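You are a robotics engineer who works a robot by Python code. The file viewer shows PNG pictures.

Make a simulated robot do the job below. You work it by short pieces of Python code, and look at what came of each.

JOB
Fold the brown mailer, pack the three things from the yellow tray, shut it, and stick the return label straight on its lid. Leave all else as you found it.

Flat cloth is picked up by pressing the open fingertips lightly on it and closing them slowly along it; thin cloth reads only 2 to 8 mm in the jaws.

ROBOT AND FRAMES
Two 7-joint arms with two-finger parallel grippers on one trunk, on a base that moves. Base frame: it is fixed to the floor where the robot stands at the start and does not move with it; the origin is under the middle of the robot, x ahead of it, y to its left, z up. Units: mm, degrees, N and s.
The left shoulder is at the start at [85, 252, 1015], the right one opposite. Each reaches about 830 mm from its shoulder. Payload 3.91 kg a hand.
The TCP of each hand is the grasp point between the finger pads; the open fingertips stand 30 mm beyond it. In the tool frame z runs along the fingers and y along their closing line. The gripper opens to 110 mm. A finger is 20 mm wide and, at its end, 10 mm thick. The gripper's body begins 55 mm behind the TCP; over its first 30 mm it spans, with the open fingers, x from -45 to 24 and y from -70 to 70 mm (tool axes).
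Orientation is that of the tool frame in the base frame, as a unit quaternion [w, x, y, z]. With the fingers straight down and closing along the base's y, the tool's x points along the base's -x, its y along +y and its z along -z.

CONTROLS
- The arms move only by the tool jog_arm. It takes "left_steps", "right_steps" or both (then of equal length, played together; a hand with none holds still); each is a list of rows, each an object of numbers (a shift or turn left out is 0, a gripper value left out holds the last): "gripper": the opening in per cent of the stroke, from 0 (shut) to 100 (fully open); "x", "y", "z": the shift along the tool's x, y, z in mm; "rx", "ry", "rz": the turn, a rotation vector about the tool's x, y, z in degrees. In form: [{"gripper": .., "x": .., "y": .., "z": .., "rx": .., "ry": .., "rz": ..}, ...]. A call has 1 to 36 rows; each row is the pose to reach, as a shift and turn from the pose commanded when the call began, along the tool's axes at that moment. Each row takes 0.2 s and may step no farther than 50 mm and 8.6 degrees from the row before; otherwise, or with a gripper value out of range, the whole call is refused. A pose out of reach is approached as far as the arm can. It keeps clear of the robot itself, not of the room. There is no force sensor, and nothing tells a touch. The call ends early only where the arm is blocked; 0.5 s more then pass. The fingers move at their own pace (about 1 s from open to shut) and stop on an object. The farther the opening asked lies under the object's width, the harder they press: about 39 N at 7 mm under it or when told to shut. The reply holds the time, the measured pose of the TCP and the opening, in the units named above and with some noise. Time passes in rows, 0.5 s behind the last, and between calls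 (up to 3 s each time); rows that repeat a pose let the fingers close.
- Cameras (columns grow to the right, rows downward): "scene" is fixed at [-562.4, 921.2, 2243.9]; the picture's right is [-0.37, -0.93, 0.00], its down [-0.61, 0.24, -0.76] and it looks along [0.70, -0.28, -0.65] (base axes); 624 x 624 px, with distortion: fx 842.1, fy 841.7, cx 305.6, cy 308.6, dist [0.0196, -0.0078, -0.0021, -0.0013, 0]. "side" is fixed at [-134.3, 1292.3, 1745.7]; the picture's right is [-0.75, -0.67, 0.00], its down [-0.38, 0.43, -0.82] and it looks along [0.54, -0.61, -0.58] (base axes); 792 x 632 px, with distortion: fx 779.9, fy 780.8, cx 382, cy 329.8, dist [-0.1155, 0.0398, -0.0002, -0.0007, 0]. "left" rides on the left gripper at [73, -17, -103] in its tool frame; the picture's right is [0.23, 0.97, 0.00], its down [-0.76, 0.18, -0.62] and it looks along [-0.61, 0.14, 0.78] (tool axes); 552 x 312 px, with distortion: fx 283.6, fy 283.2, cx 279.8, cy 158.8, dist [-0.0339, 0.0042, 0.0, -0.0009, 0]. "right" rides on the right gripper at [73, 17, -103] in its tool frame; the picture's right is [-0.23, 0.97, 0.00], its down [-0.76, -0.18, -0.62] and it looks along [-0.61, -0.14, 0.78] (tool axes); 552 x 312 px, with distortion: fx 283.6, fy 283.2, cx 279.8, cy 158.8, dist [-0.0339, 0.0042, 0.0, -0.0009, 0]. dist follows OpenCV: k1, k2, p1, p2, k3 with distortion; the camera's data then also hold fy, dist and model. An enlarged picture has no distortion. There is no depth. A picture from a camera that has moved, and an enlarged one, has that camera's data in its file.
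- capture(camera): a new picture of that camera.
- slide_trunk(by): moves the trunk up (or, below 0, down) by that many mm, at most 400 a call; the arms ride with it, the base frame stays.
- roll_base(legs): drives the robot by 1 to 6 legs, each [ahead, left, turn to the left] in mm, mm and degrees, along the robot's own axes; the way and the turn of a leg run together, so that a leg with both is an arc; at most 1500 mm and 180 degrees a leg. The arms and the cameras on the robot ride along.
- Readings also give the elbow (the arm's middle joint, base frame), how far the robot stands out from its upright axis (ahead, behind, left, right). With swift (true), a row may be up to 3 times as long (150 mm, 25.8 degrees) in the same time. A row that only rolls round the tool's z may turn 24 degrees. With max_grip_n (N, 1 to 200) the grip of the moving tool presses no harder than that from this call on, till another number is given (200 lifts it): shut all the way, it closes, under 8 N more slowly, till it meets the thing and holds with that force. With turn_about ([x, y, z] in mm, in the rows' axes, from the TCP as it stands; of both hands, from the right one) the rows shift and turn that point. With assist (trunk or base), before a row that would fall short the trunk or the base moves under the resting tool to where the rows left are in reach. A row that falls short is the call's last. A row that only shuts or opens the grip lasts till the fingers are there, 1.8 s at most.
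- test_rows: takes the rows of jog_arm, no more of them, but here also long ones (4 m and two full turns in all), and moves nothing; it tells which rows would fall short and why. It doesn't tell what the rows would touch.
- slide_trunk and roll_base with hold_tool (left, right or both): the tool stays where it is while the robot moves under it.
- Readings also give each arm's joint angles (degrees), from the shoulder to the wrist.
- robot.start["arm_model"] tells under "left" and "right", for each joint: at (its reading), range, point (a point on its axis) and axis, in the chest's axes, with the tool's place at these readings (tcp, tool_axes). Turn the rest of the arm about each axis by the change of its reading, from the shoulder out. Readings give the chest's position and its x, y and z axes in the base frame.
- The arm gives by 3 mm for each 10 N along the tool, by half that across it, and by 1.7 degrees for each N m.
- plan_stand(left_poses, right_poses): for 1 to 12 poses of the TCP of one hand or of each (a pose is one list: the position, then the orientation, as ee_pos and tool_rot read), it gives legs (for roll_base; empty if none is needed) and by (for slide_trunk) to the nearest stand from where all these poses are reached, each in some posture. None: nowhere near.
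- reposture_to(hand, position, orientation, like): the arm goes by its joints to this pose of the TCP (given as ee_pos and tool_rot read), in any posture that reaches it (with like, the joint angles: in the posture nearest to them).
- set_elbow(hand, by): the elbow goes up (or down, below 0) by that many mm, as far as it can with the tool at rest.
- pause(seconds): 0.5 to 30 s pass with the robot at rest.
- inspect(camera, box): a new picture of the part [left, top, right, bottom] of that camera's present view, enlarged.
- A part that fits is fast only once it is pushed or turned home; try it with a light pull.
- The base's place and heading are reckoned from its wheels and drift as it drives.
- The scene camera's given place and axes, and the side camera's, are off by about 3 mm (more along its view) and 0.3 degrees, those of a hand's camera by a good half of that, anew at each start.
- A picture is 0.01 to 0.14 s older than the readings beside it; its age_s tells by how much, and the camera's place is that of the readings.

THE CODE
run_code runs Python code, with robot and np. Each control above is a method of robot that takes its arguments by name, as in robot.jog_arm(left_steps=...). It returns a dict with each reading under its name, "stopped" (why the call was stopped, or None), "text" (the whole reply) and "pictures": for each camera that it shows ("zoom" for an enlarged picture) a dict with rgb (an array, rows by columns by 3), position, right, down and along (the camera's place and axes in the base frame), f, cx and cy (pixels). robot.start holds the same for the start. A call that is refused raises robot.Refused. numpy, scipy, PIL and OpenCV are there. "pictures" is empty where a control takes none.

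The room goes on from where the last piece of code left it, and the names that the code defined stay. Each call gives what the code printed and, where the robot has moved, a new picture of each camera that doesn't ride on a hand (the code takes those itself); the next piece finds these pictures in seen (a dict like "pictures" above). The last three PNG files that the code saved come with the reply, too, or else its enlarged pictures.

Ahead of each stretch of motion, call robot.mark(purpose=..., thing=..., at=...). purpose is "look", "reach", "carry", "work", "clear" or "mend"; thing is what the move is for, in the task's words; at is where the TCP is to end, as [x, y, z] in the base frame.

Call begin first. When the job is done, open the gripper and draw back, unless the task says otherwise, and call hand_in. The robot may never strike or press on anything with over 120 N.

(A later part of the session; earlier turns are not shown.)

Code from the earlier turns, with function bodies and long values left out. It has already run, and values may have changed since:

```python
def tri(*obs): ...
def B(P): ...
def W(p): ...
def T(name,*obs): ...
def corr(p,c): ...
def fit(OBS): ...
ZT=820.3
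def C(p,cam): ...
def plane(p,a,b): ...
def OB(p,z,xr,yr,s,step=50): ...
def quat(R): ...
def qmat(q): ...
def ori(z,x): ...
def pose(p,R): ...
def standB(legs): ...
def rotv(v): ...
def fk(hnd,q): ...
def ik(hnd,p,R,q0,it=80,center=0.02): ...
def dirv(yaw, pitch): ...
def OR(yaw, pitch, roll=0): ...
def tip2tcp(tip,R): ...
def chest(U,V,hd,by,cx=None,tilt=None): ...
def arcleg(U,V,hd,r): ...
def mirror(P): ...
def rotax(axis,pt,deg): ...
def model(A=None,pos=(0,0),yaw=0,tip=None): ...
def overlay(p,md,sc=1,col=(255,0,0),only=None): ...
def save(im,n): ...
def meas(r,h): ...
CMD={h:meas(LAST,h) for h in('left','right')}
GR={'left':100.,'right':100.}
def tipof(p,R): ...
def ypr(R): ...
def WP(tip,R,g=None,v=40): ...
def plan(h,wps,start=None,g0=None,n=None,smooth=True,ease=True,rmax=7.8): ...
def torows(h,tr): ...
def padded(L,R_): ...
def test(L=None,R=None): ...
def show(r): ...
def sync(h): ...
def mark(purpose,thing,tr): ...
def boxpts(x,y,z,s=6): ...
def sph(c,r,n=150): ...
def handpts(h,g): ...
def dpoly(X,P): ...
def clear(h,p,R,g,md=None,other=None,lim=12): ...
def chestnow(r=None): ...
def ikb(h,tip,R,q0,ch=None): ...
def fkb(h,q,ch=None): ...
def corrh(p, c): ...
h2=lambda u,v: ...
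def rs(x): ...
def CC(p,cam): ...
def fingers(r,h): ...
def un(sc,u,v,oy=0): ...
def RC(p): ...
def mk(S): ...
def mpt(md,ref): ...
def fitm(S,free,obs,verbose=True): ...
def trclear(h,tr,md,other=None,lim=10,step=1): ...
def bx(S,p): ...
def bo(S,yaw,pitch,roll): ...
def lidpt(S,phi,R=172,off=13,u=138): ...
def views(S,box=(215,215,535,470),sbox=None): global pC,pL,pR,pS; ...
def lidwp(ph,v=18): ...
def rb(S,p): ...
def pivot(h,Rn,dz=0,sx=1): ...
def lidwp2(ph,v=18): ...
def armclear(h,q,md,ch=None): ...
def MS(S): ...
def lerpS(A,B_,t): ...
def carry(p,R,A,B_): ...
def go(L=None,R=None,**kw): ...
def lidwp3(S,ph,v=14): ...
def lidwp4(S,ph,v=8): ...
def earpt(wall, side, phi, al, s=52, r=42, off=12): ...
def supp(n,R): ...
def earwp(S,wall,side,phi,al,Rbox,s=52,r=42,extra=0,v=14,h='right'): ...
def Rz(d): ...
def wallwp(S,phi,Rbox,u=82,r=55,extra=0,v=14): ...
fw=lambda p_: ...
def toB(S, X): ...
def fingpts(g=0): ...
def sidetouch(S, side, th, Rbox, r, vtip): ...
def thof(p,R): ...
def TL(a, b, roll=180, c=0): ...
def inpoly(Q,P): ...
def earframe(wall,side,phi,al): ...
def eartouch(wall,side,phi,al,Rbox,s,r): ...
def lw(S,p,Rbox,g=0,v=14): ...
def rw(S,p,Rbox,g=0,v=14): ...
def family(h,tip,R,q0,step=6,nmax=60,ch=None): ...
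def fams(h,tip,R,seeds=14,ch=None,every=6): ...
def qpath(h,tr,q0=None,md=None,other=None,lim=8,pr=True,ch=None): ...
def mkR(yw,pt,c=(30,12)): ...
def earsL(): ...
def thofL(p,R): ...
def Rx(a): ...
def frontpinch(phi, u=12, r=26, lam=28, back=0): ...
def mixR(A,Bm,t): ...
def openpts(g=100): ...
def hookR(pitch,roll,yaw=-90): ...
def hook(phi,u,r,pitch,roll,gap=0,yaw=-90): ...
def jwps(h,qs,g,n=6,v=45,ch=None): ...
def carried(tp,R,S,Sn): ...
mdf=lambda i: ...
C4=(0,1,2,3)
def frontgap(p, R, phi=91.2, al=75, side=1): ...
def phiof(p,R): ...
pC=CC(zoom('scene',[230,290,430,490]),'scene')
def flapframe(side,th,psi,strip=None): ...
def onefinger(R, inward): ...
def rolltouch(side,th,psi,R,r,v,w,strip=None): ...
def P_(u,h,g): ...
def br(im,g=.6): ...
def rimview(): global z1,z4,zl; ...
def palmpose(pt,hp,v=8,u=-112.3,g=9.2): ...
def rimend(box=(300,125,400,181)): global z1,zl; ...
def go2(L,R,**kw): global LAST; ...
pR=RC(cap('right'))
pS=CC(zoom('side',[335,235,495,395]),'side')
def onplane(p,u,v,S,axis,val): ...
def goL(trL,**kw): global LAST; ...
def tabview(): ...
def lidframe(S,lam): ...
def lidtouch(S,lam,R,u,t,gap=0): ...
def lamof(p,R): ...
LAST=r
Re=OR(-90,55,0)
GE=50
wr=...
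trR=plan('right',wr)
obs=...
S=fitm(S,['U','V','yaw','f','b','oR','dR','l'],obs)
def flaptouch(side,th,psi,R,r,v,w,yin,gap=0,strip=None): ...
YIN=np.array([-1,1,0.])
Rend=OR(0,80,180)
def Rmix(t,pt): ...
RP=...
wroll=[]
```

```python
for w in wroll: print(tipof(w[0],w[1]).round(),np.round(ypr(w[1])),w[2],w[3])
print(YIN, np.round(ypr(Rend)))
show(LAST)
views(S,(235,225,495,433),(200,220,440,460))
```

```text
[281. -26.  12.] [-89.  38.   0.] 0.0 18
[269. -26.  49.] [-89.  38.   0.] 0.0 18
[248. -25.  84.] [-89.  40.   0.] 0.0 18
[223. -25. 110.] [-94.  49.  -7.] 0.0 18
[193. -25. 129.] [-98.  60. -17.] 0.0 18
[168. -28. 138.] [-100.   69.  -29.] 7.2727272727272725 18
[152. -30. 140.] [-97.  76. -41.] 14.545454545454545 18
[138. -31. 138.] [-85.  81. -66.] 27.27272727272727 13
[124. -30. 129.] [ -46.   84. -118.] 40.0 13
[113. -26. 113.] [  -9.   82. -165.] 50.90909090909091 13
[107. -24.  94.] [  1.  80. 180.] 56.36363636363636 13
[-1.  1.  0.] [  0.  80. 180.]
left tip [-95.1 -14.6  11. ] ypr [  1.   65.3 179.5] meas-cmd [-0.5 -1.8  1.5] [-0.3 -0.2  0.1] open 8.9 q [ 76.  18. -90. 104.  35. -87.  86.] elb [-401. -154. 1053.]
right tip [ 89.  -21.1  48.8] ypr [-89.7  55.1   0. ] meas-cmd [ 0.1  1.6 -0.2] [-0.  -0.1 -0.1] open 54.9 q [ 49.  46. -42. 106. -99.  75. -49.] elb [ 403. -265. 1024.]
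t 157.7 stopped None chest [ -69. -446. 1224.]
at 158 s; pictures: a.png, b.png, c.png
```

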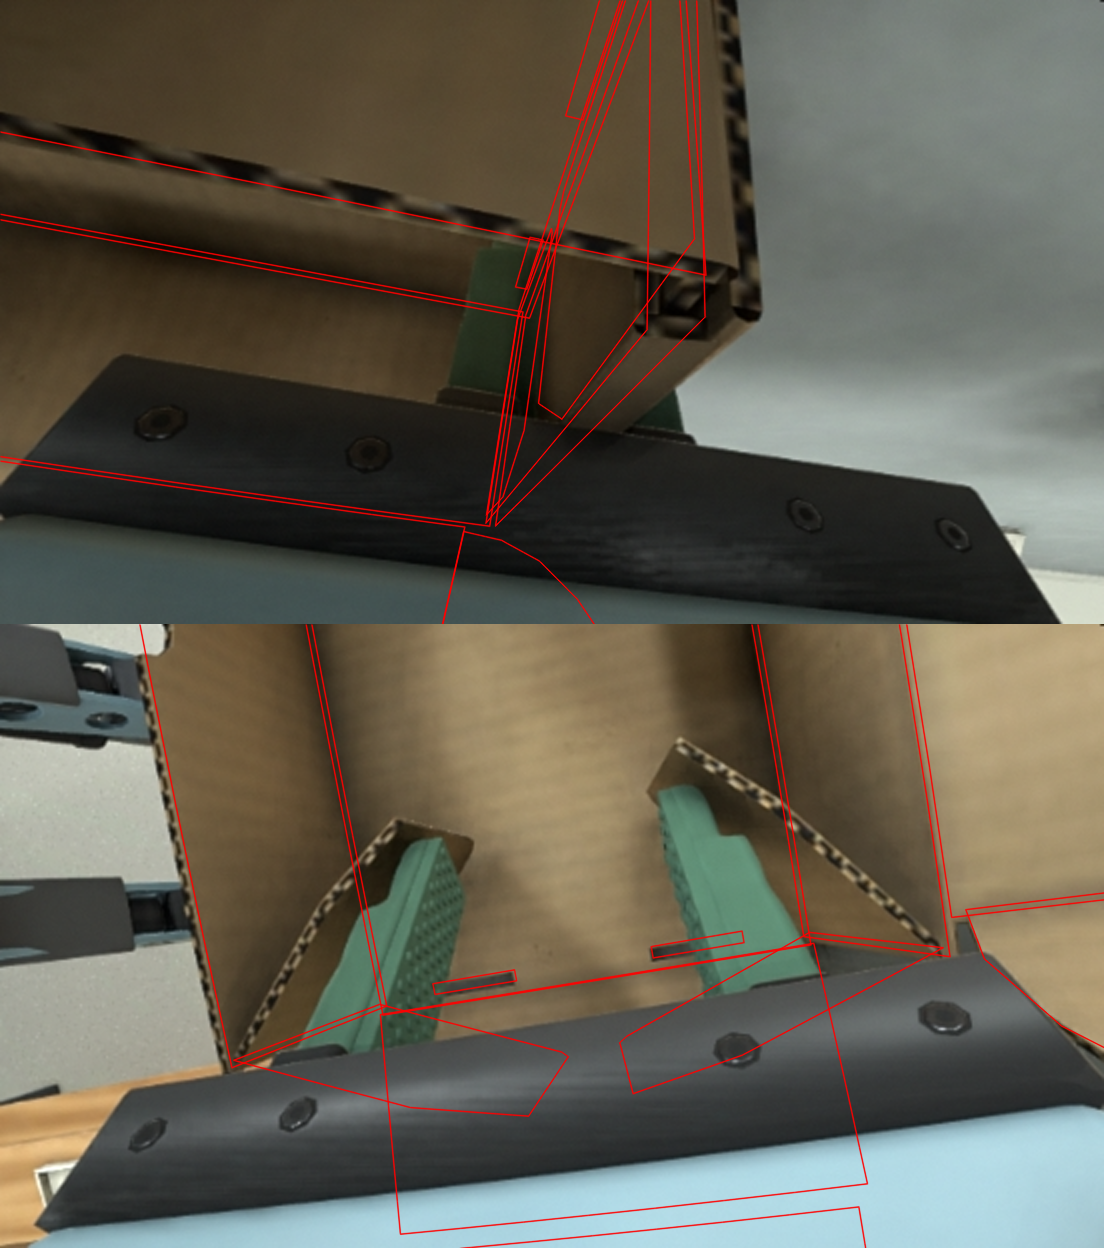

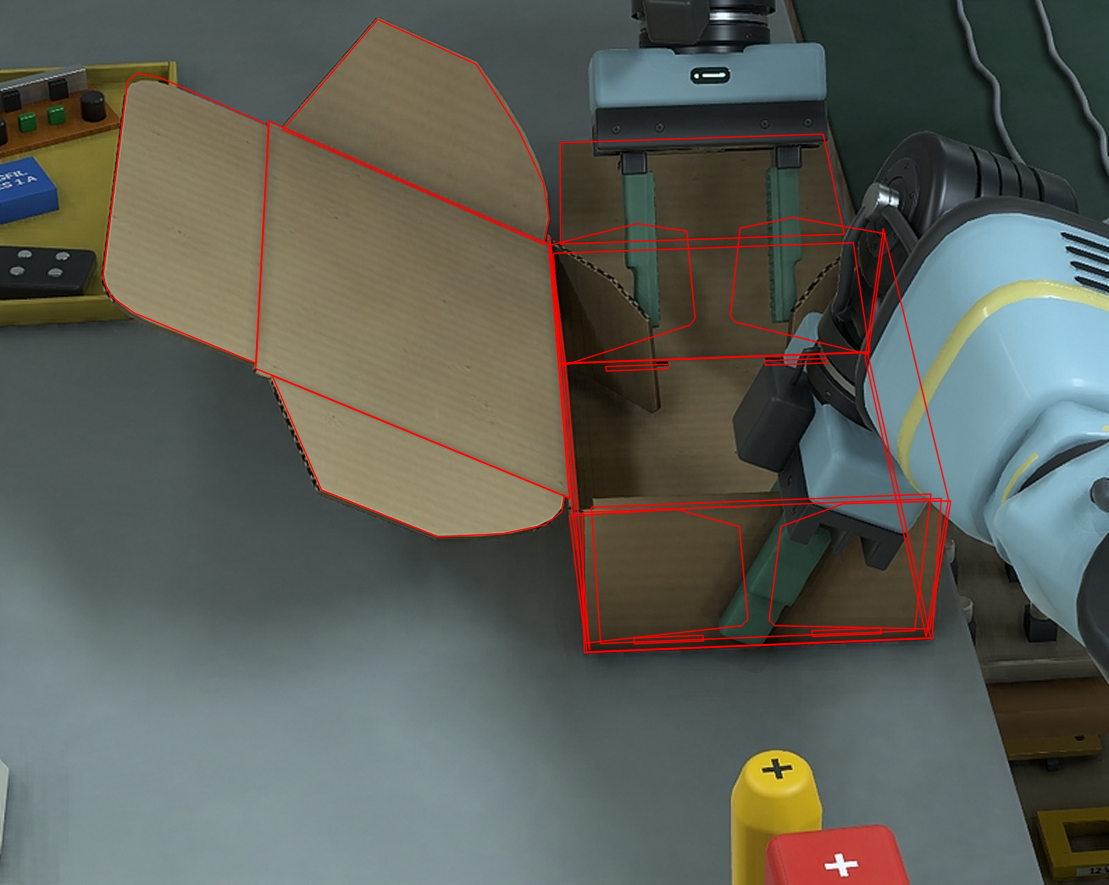

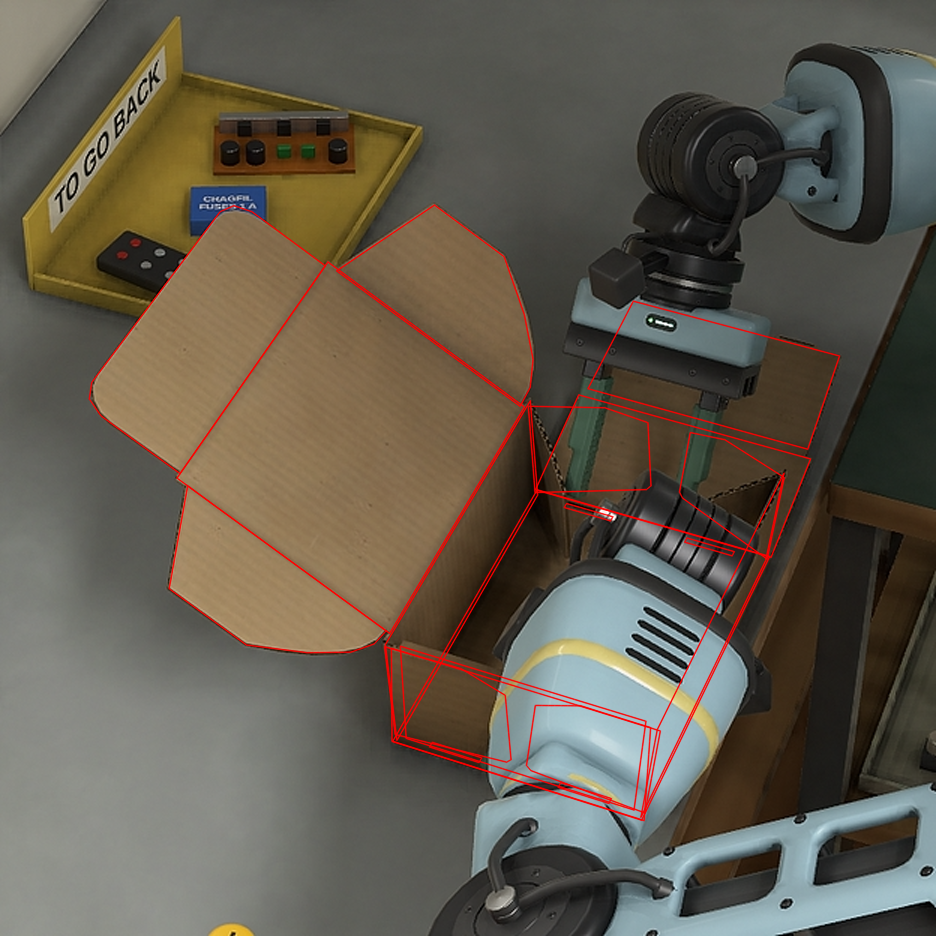

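```python
pre=[rw(S,(110,0,52),OR(-90,53,0),45,22),rw(S,(190,0,57),OR(-90,46,0),15,32),rw(S,(266,0,58),OR(-90,39,0),0,32),rw(S,(287,0,43),OR(-90,38,0),0,16),rw(S,(284,0,22),OR(-90,38,0),0,14),rw(S,(264,0,17),OR(-90,38,0),0,14)]
wps=pre+wroll[1:]
trR=plan('right',wps)
print(len(trR))
md=mk(dict(S,ebR=85,efR=85))
mdx={k:v for k,v in md.items() if k not in('oR','iR','rR','tR')}
print(md.keys())
qpath('right',trR,md=md,other=(*CMD['left'],GR['left']))
test(None,trR)
```

```text
32
dict_keys(['base', 'f', 'b', 'l', 't', 'ebR', 'efR', 'dR', 'oR', 'iR', 'sR-40', 'sR40', 'ebL', 'efL', 'dL', 'oL', 'iL', 'sL-40', 'sL40'])
0 [ 98. -23.  50.] [ 48.  47. -41. 106. -98.  74. -50.]  [ 410. -271. 1024.] {'fing-ebR': 5, 'fing-efR': 5} {}
1 [120. -24.  52.] [ 46.  50. -39. 105. -95.  73. -54.]  [ 422. -282. 1031.] {'fing-ebR': 0, 'fing-efR': 0} {}
2 [146. -24.  54.] [ 44.  53. -37. 104. -89.  72. -59.]  [ 435. -295. 1039.] {'fing-ebR': 2, 'fing-efR': 2} {}
3 [178. -25.  56.] [ 41.  56. -33. 101. -83.  72. -66.]  [ 448. -309. 1048.] {} {}
4 [209. -25.  57.] [ 39.  59. -30.  97. -77.  73. -74.]  [ 457. -320. 1056.] {} {}
5 [243. -25.  58.] [ 37.  61. -28.  91. -71.  75. -81.]  [ 463. -328. 1062.] {} {}
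6 [274. -26.  58.] [ 36.  61. -26.  86. -67.  78. -88.]  [ 466. -332. 1065.] {} {}
7 [293. -26.  55.] [ 35.  61. -25.  81. -65.  81. -92.]  [ 466. -332. 1065.] {} {}
8 [303. -26.  44.] [ 36.  60. -25.  78. -64.  82. -95.]  [ 463. -331. 1060.] {} {}
9 [302. -26.  29.] [ 36.  59. -26.  76. -65.  82. -97.]  [ 458. -329. 1053.] {'fing-iR': 8} {}
10 [297. -26.  20.] [ 35.  58. -26.  75. -66.  81. -97.]  [ 455. -328. 1049.] {} {}
11 [281. -26.  17.] [ 35.  57. -27.  78. -67.  79. -95.]  [ 453. -328. 1045.] {'fing-iR': 4} {}
12 [274. -26.  28.] [ 35.  58. -26.  80. -66.  79. -93.]  [ 456. -330. 1048.] {'fing-iR': 0} {}
13 [269. -26.  49.] [ 35.  60. -26.  84. -66.  78. -90.]  [ 461. -331. 1057.] {'fing-iR': 3} {}
14 [261. -26.  65.] [ 35.  61. -25.  87. -66.  78. -86.]  [ 465. -332. 1063.] {} {}
15 [252. -25.  79.] [ 36.  62. -25.  91. -67.  77. -83.]  [ 468. -331. 1069.] {} {}
16 [242. -25.  92.] [ 39.  62. -27.  94. -69.  78. -81.]  [ 468. -325. 1074.] {} {}
17 [231. -25. 103.] [ 43.  62. -29.  97. -73.  80. -79.]  [ 467. -315. 1077.] {} {}
18 [219. -25. 113.] [ 47.  61. -31. 100. -78.  83. -78.]  [ 463. -303. 1079.] {} {}
19 [206. -25. 122.] [ 51.  59. -33. 103. -82.  86. -78.]  [ 457. -289. 1080.] {} {}
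20 [193. -25. 129.] [ 55.  57. -35. 106. -86.  89. -78.]  [ 449. -274. 1080.] {} {}
21 [181. -26. 135.] [ 58.  55. -38. 108. -90.  92. -79.]  [ 441. -260. 1080.] {} {}
22 [170. -27. 138.] [ 61.  53. -40. 110. -94.  95. -80.]  [ 433. -247. 1080.] {} {}
23 [158. -29. 140.] [ 64.  51. -43. 112. -97.  98. -82.]  [ 423. -235. 1080.] {} {}
24 [149. -30. 140.] [  66.   49.  -45.  114. -101.  100.  -85.]  [ 415. -224. 1080.] {} {}
25 [142. -31. 139.] [  67.   48.  -48.  116. -104.  101.  -90.]  [ 409. -217. 1081.] {} {}
26 [135. -31. 136.] [  68.   46.  -50.  117. -107.  102.  -94.]  [ 402. -210. 1080.] {} {}
27 [126. -30. 131.] [  69.   45.  -53.  118. -110.  103.  -99.]  [ 395. -203. 1079.] {} {}
28 [119. -29. 123.] [  70.   43.  -56.  119. -114.  103. -103.]  [ 388. -198. 1077.] {} {}
29 [112. -26. 112.] [  70.   42.  -59.  119. -118.  102. -108.]  [ 383. -194. 1075.] {} {}
30 [108. -24. 100.] [  70.   42.  -61.  119. -121.  101. -111.]  [ 379. -194. 1071.] {} {}
31 [107. -24.  94.] [  70.   42.  -62.  119. -123.  100. -112.]  [ 378. -194. 1069.] {} {}
every row is in reach
at 158 s; pictures: scene, side
```

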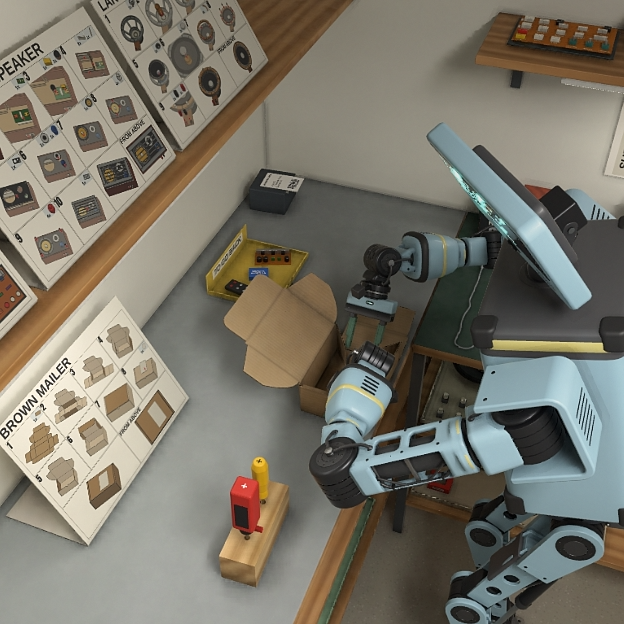

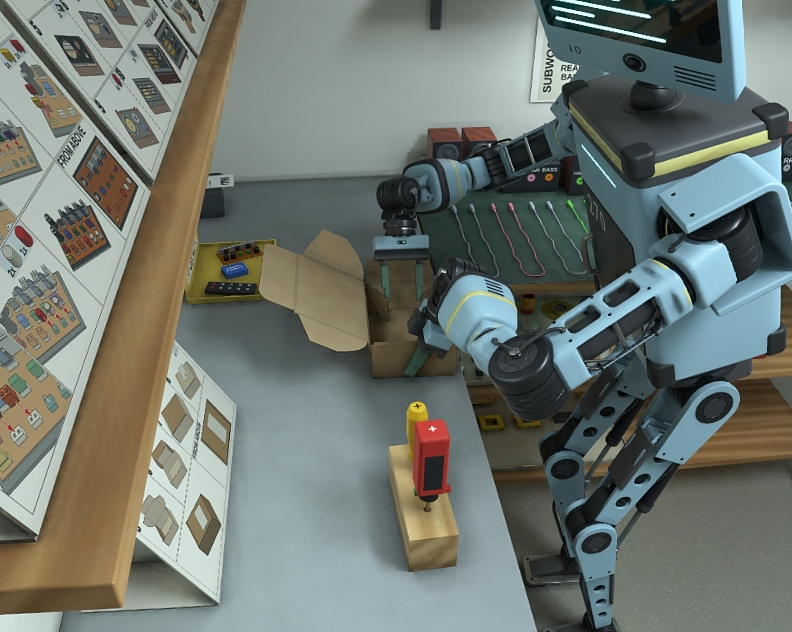

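```python
mark('work','right side wall of the brown mailer',trR[:21])
r=go(None,trR[:21])
S.update(oR=88,ebR=90,efR=90)
views(S,(235,225,495,433),(200,220,440,460))
```

```text
left tip [-95.2 -13.7  10.9] ypr [  1.   65.3 179.5] meas-cmd [-0.5 -0.9  1.4] [-0.3 -0.2  0.1] open 8.9 q [ 76.  18. -90. 104.  35. -87.  86.] elb [-401. -154. 1053.]
right tip [193.5 -23.1 127.4] ypr [-97.8  59.9 -17.3] meas-cmd [ 0.2  1.6 -1.8] [ 0.2 -0.   0. ] open 0.0 q [ 55.  57. -35. 105. -86.  89. -78.] elb [ 452. -273. 1079.]
t 162.5 stopped None chest [ -69. -446. 1224.]
at 162 s; pictures: scene, side, a.png, b.png, c.png
```

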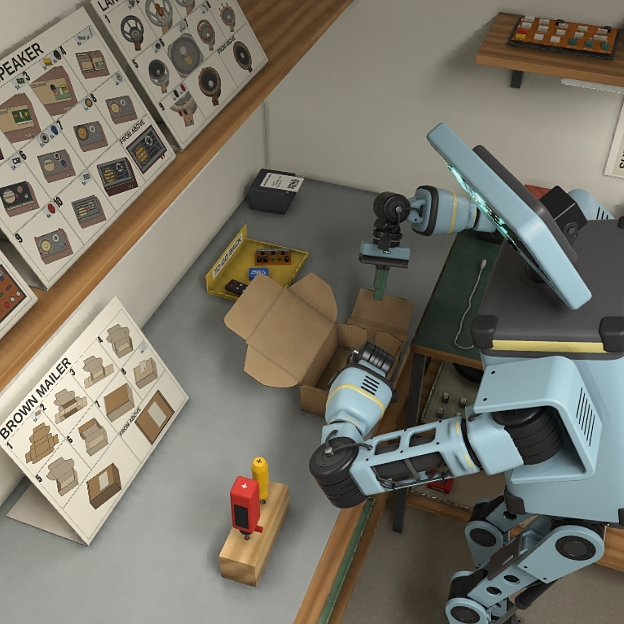

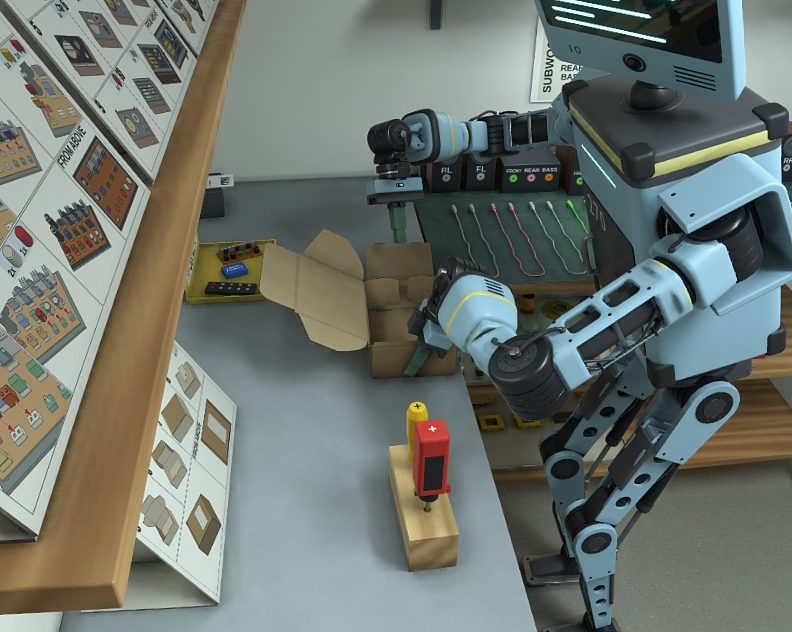

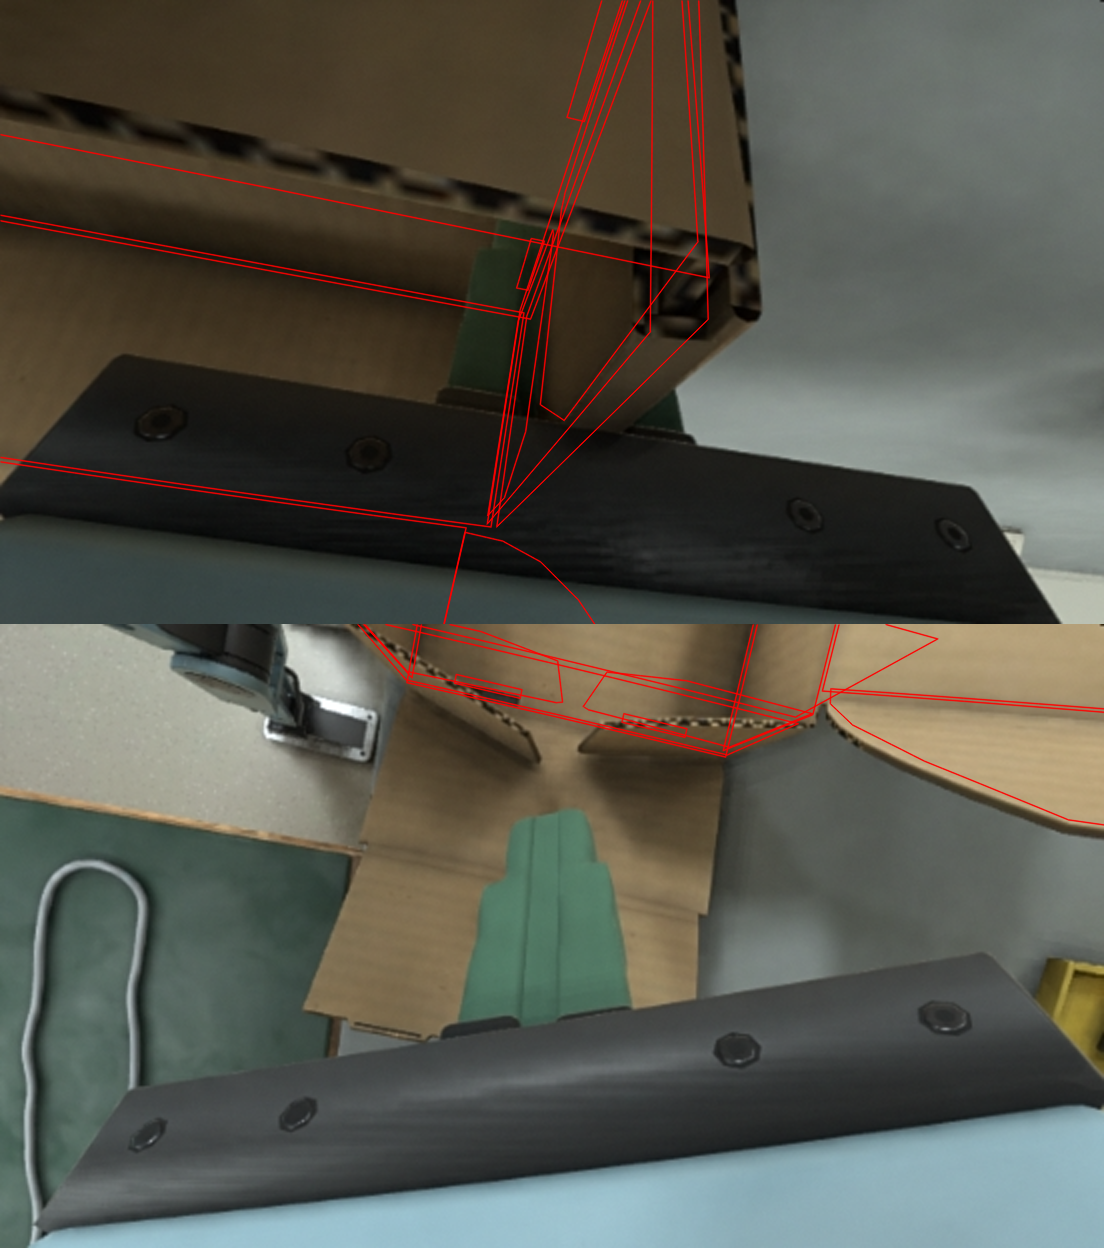

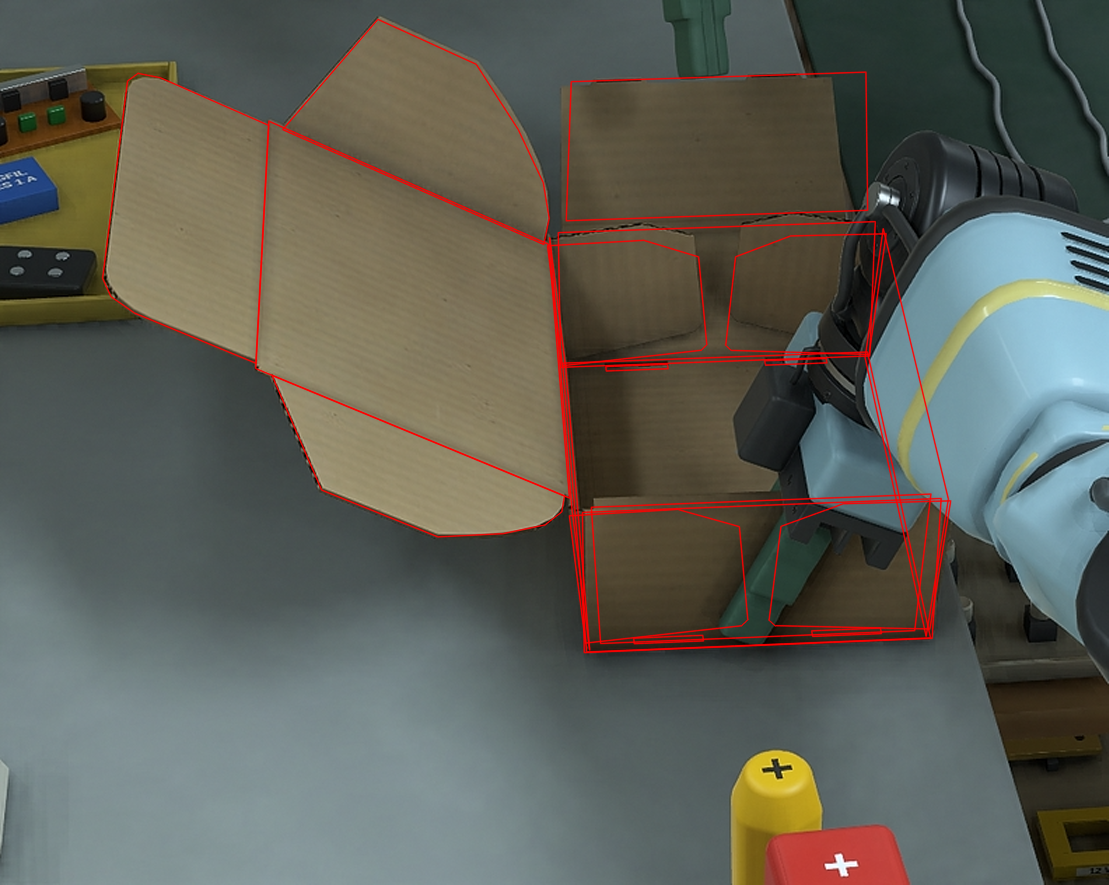

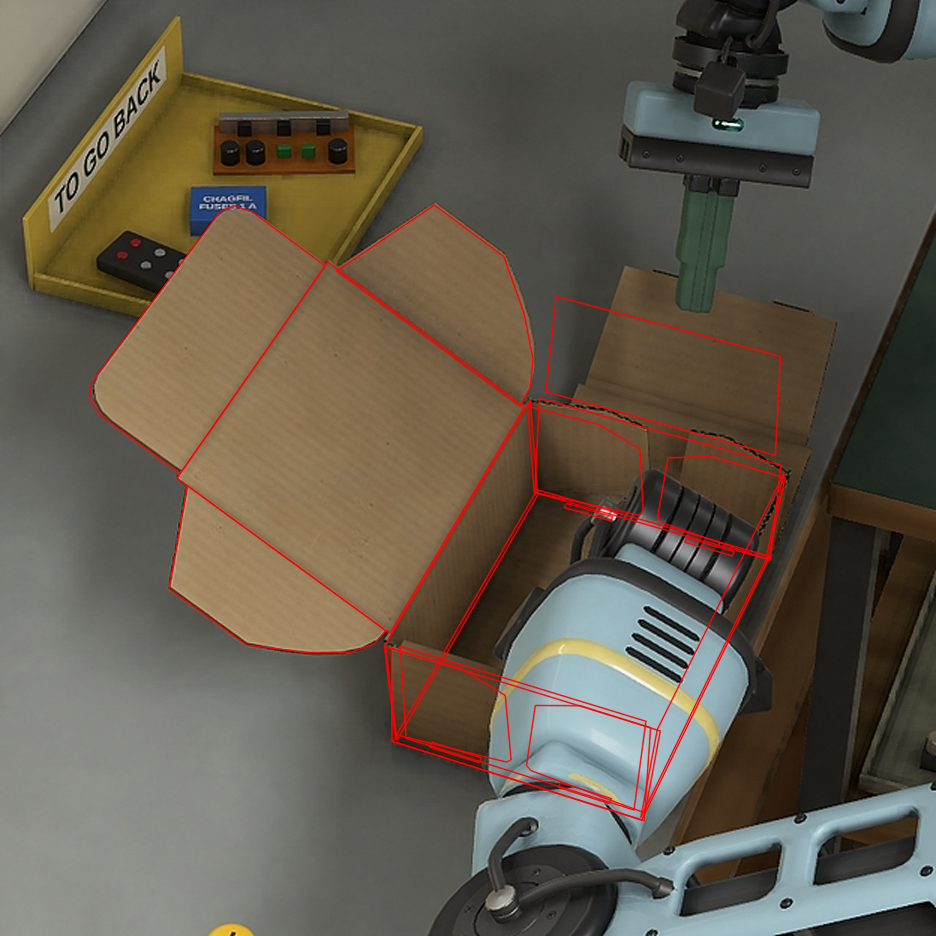

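```python
md=mk(S)
for k in('oR','iR','ebR','efR'): print(k,(toB(S,md[k]-[0,0,ZT])).round())
```

```text
oR [[115. -78.   2.]
 [117. -78.  79.]
 [117.  78.  79.]
 [115.  78.   2.]]
iR [[117. -74.  86.]
 [120. -70. 161.]
 [120.  70. 161.]
 [117.  74.  86.]]
ebR [[112.  77.   4.]
 [112.   8.  11.]
 [112.   5.  14.]
 [112.   9.  66.]
 [112.  36.  76.]
 [112.  84.  75.]]
efR [[111. -77.   4.]
 [112.  -7.  10.]
 [112.  -5.  13.]
 [111.  -9.  65.]
 [111. -36.  76.]
 [112. -83.  75.]]
at 162 s; pictures: none, as the robot has not moved
```

```python
obs=[(pC,un(1.5,626,267),('iR',2)),(pC,un(1.5,837,322),('iR',1)),(pC,un(1.5,810,449),('oR',1)),(pC,un(1.5,579,385),('oR',2)),
(pS,un(1.4,561,86),('iR',2)),(pS,un(1.4,832,78),('iR',1)),(pR,un(2,303,1008,624),('iR',1)),(pR,un(2,708,914,624),('oR',2)),(pR,un(2,360,846,624),('oR',1)),
(pS,un(1.4,694,236),('ebR',3)),(pS,un(1.4,741,226),('efR',3)),(pC,un(1.5,645,428),('ebR',3)),(pC,un(1.5,691,431),('efR',3))]
S2=fitm(dict(S,oR=30,iR=5,ebR=80,efR=80),['oR','iR','ebR','efR'],obs)
md=mk(S2)
save(overlay(pR,md,2),'a.png'); save(overlay(pS,md,1.4),'b.png'); save(overlay(pC,md,1.5),'c.png')
for k in('oR','iR','ebR','efR'): print(k,(toB(S2,md[k]-[0,0,ZT])).round())
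```

```text
{'U': 19.2, 'V': -21.6, 'yaw': -0.7, 'tip': 0, 'b': 84.9, 'l': -55.6, 'dR': 49.9, 'dL': 0.3, 'ebR': 75.0, 'f': 85.5, 'efR': 66.9, 'oR': 22.8, 'ebL': 90, 'efL': 90, 'oL': 90, 'iL': 180, 'iR': 18.6} [1.2 1.5 0.3 1.6 1.3 1.3 1.5 3.7 6.5 1.5 0.2 1.2 0.1]
oR [[115. -78.   3.]
 [187. -78.  33.]
 [187.  78.  33.]
 [115.  78.   3.]]
iR [[192. -74.  36.]
 [249. -70.  86.]
 [249.  70.  86.]
 [192.  74.  36.]]
ebR [[112.  77.   5.]
 [130.  10.  11.]
 [130.   7.  14.]
 [130.  12.  66.]
 [124.  38.  76.]
 [112.  83.  75.]]
efR [[112. -77.   5.]
 [139. -12.  10.]
 [140. -10.  13.]
 [140. -14.  65.]
 [130. -39.  76.]
 [112. -82.  75.]]
at 162 s; pictures: a.png, b.png, c.png
```

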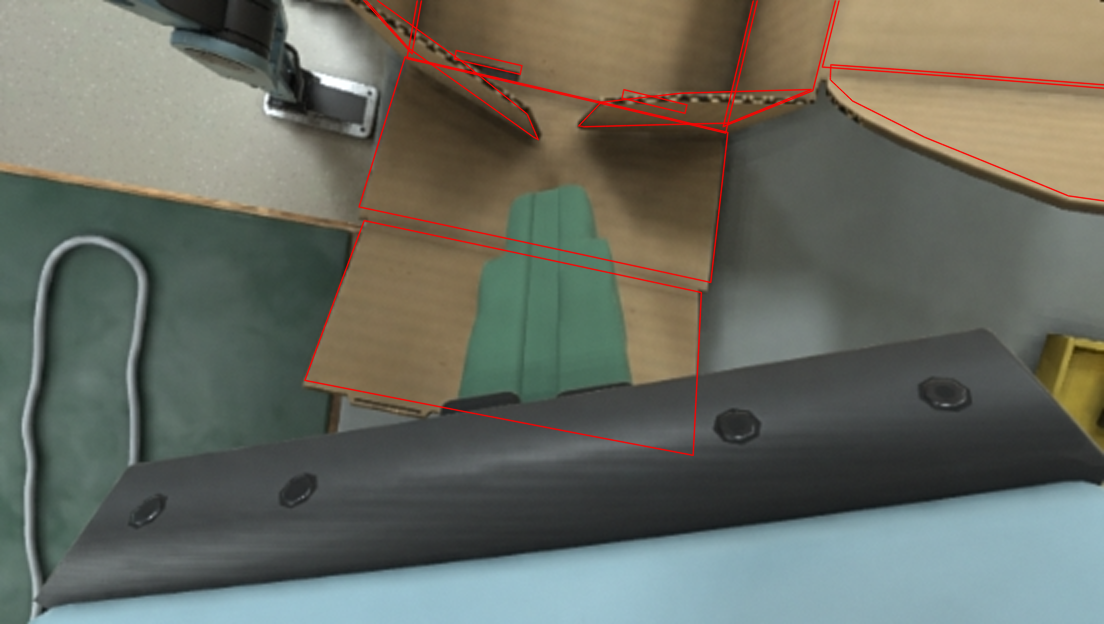

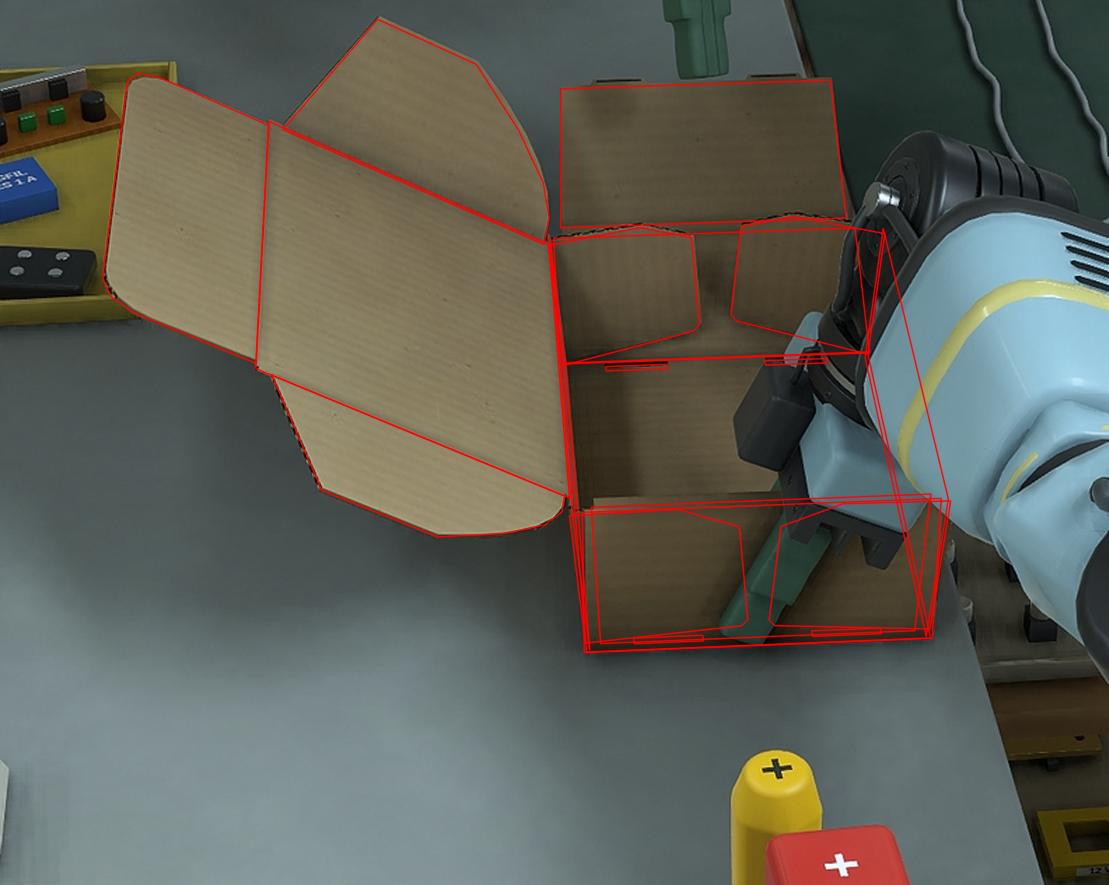

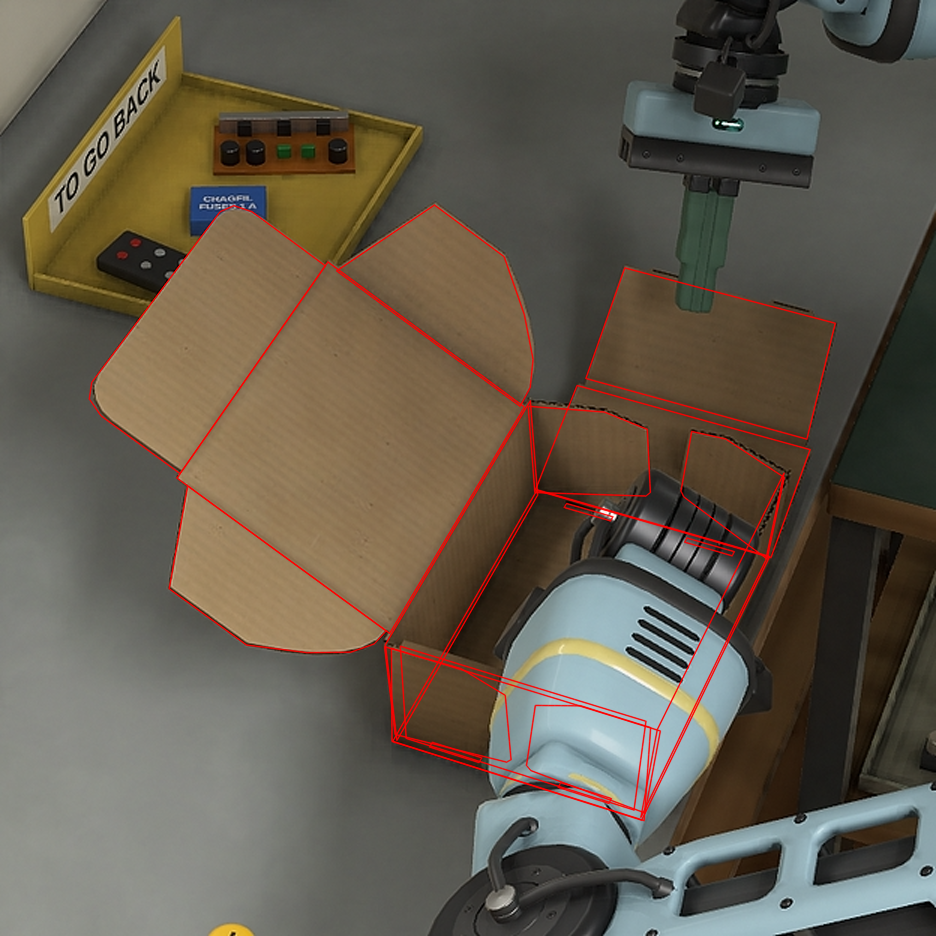

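```python
S=S2
def earang(tip,R,g,S=S):
    X=fingpts(g)@R.T+np.array(tip); o=[]
    for sg,k in((1,'b'),(-1,'f')):
        a=np.radians(S[k]); y=sg*X[:,1]-77; z=X[:,2]-1.5
        t=y*np.cos(a)+z*np.sin(a); n=-y*np.sin(a)+z*np.cos(a); du=X[:,0]-113
        rad=np.hypot(du,n); top=np.interp(rad,[0,47,73],[74,71,58]); m=(rad<73)&(t>3)&(t<top)
        if not m.any(): o.append(None); continue
        e=np.degrees(np.arctan2(n,du))+np.degrees(1.5/rad); i=np.argmax(np.where(m,e,-1e3)); o.append((round(e[i]),round(rad[i]),round(t[i])))
    return o
print('before',earang((72,0,49),OR(-90,55,0),50))
for tip,g in [((150,0,48),36),((130,0,46),40),((110,0,45),48),((90,0,45),60),((78,0,45),72),((72,0,45),80),((72,0,45),85),((72,0,45),90),((68,0,45),90)]:
    print(tip,g,earang(tip,OR(-90,66,0),g))
```

```text
before [(139, 66, 50), (139, 65, 50)]
(150, 0, 48) 36 [(66, 68, 46), (66, 67, 47)]
(130, 0, 46) 40 [(83, 60, 44), (83, 59, 45)]
(110, 0, 45) 48 [(106, 47, 44), (106, 46, 45)]
(90, 0, 45) 60 [(131, 50, 45), (131, 49, 45)]
(78, 0, 45) 72 [(145, 54, 46), (145, 54, 46)]
(72, 0, 45) 80 [(152, 57, 46), (153, 56, 46)]
(72, 0, 45) 85 [(155, 55, 46), (155, 55, 47)]
(72, 0, 45) 90 [(157, 54, 46), (158, 54, 47)]
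(68, 0, 45) 90 [(159, 58, 46), (160, 48, 69)]
at 162 s; pictures: none, as the robot has not moved
```

```python
Re=OR(-90,66,0)
wps=[rw(S,(166,-1,85),OR(-92,65,-5),18,22),rw(S,(154,0,52),Re,34,20),rw(S,(130,-.5,46),Re,40,18),rw(S,(95,-1,45),Re,58,16),rw(S,(78,-1,45),Re,74,12),rw(S,(72,-1,45),Re,88,8)]
trR=plan('right',wps)
md=mk(S)
qpath('right',trR,md=md,other=(*CMD['left'],GR['left']))
r=test(None,trR)
if 'every row' in r['text']:
    mark('mend','right ears of the brown mailer',trR)
    r=go(None,trR)
    views(dict(S,ebR=156,efR=156),(235,225,495,433),(200,220,440,460))
```

```text
0 [192. -25. 120.] [ 54.  57. -36. 106. -88.  88. -74.]  [ 449. -276. 1078.] {} {}
1 [187. -26. 102.] [ 53.  57. -37. 108. -92.  86. -65.]  [ 448. -278. 1073.] {} {}
2 [182. -26.  84.] [ 52.  56. -39. 108. -96.  84. -57.]  [ 444. -279. 1066.] {} {}
3 [176. -25.  63.] [ 50.  55. -40. 108. -99.  82. -53.]  [ 439. -280. 1057.] {} {}
4 [167. -25.  50.] [  50.   53.  -41.  107. -101.   81.  -50.]  [ 433. -278. 1049.] {'fing-efR': 1} {}
5 [148. -25.  46.] [  50.   51.  -42.  108. -104.   81.  -47.]  [ 423. -271. 1041.] {'fing-ebR': 0, 'fing-efR': 0} {}
6 [131. -25.  45.] [  51.   49.  -44.  108. -105.   82.  -45.]  [ 415. -264. 1036.] {'fing-ebR': 0, 'fing-efR': 0} {}
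7 [116. -25.  45.] [  52.   47.  -45.  108. -107.   82.  -43.]  [ 406. -258. 1031.] {'fing-ebR': 1, 'fing-efR': 5} {}
8 [102. -25.  45.] [  52.   45.  -45.  109. -108.   83.  -42.]  [ 398. -252. 1026.] {} {}
9 [ 92. -25.  45.] [  53.   43.  -46.  108. -109.   83.  -41.]  [ 392. -247. 1023.] {} {}
10 [ 88. -24.  45.] [  53.   43.  -46.  108. -109.   83.  -40.]  [ 389. -246. 1022.] {} {}
every row is in reach
left tip [-95.7 -13.6  11.1] ypr [  1.1  65.2 179.4] meas-cmd [-1.1 -0.9  1.5] [-0.2 -0.3  0.2] open 8.9 q [ 76.  18. -90. 105.  35. -87.  86.] elb [-401. -154. 1053.]
right tip [ 88.7 -23.5  46.1] ypr [-88.6  66.2  -0.3] meas-cmd [0.5 0.8 1.2] [ 0.1 -0.2 -0.4] open 96.4 q [  53.   43.  -46.  108. -109.   83.  -40.] elb [ 389. -245. 1022.]
t 165.1 stopped None chest [ -69. -446. 1224.]
at 165 s; pictures: scene, side, a.png, b.png, c.png
```

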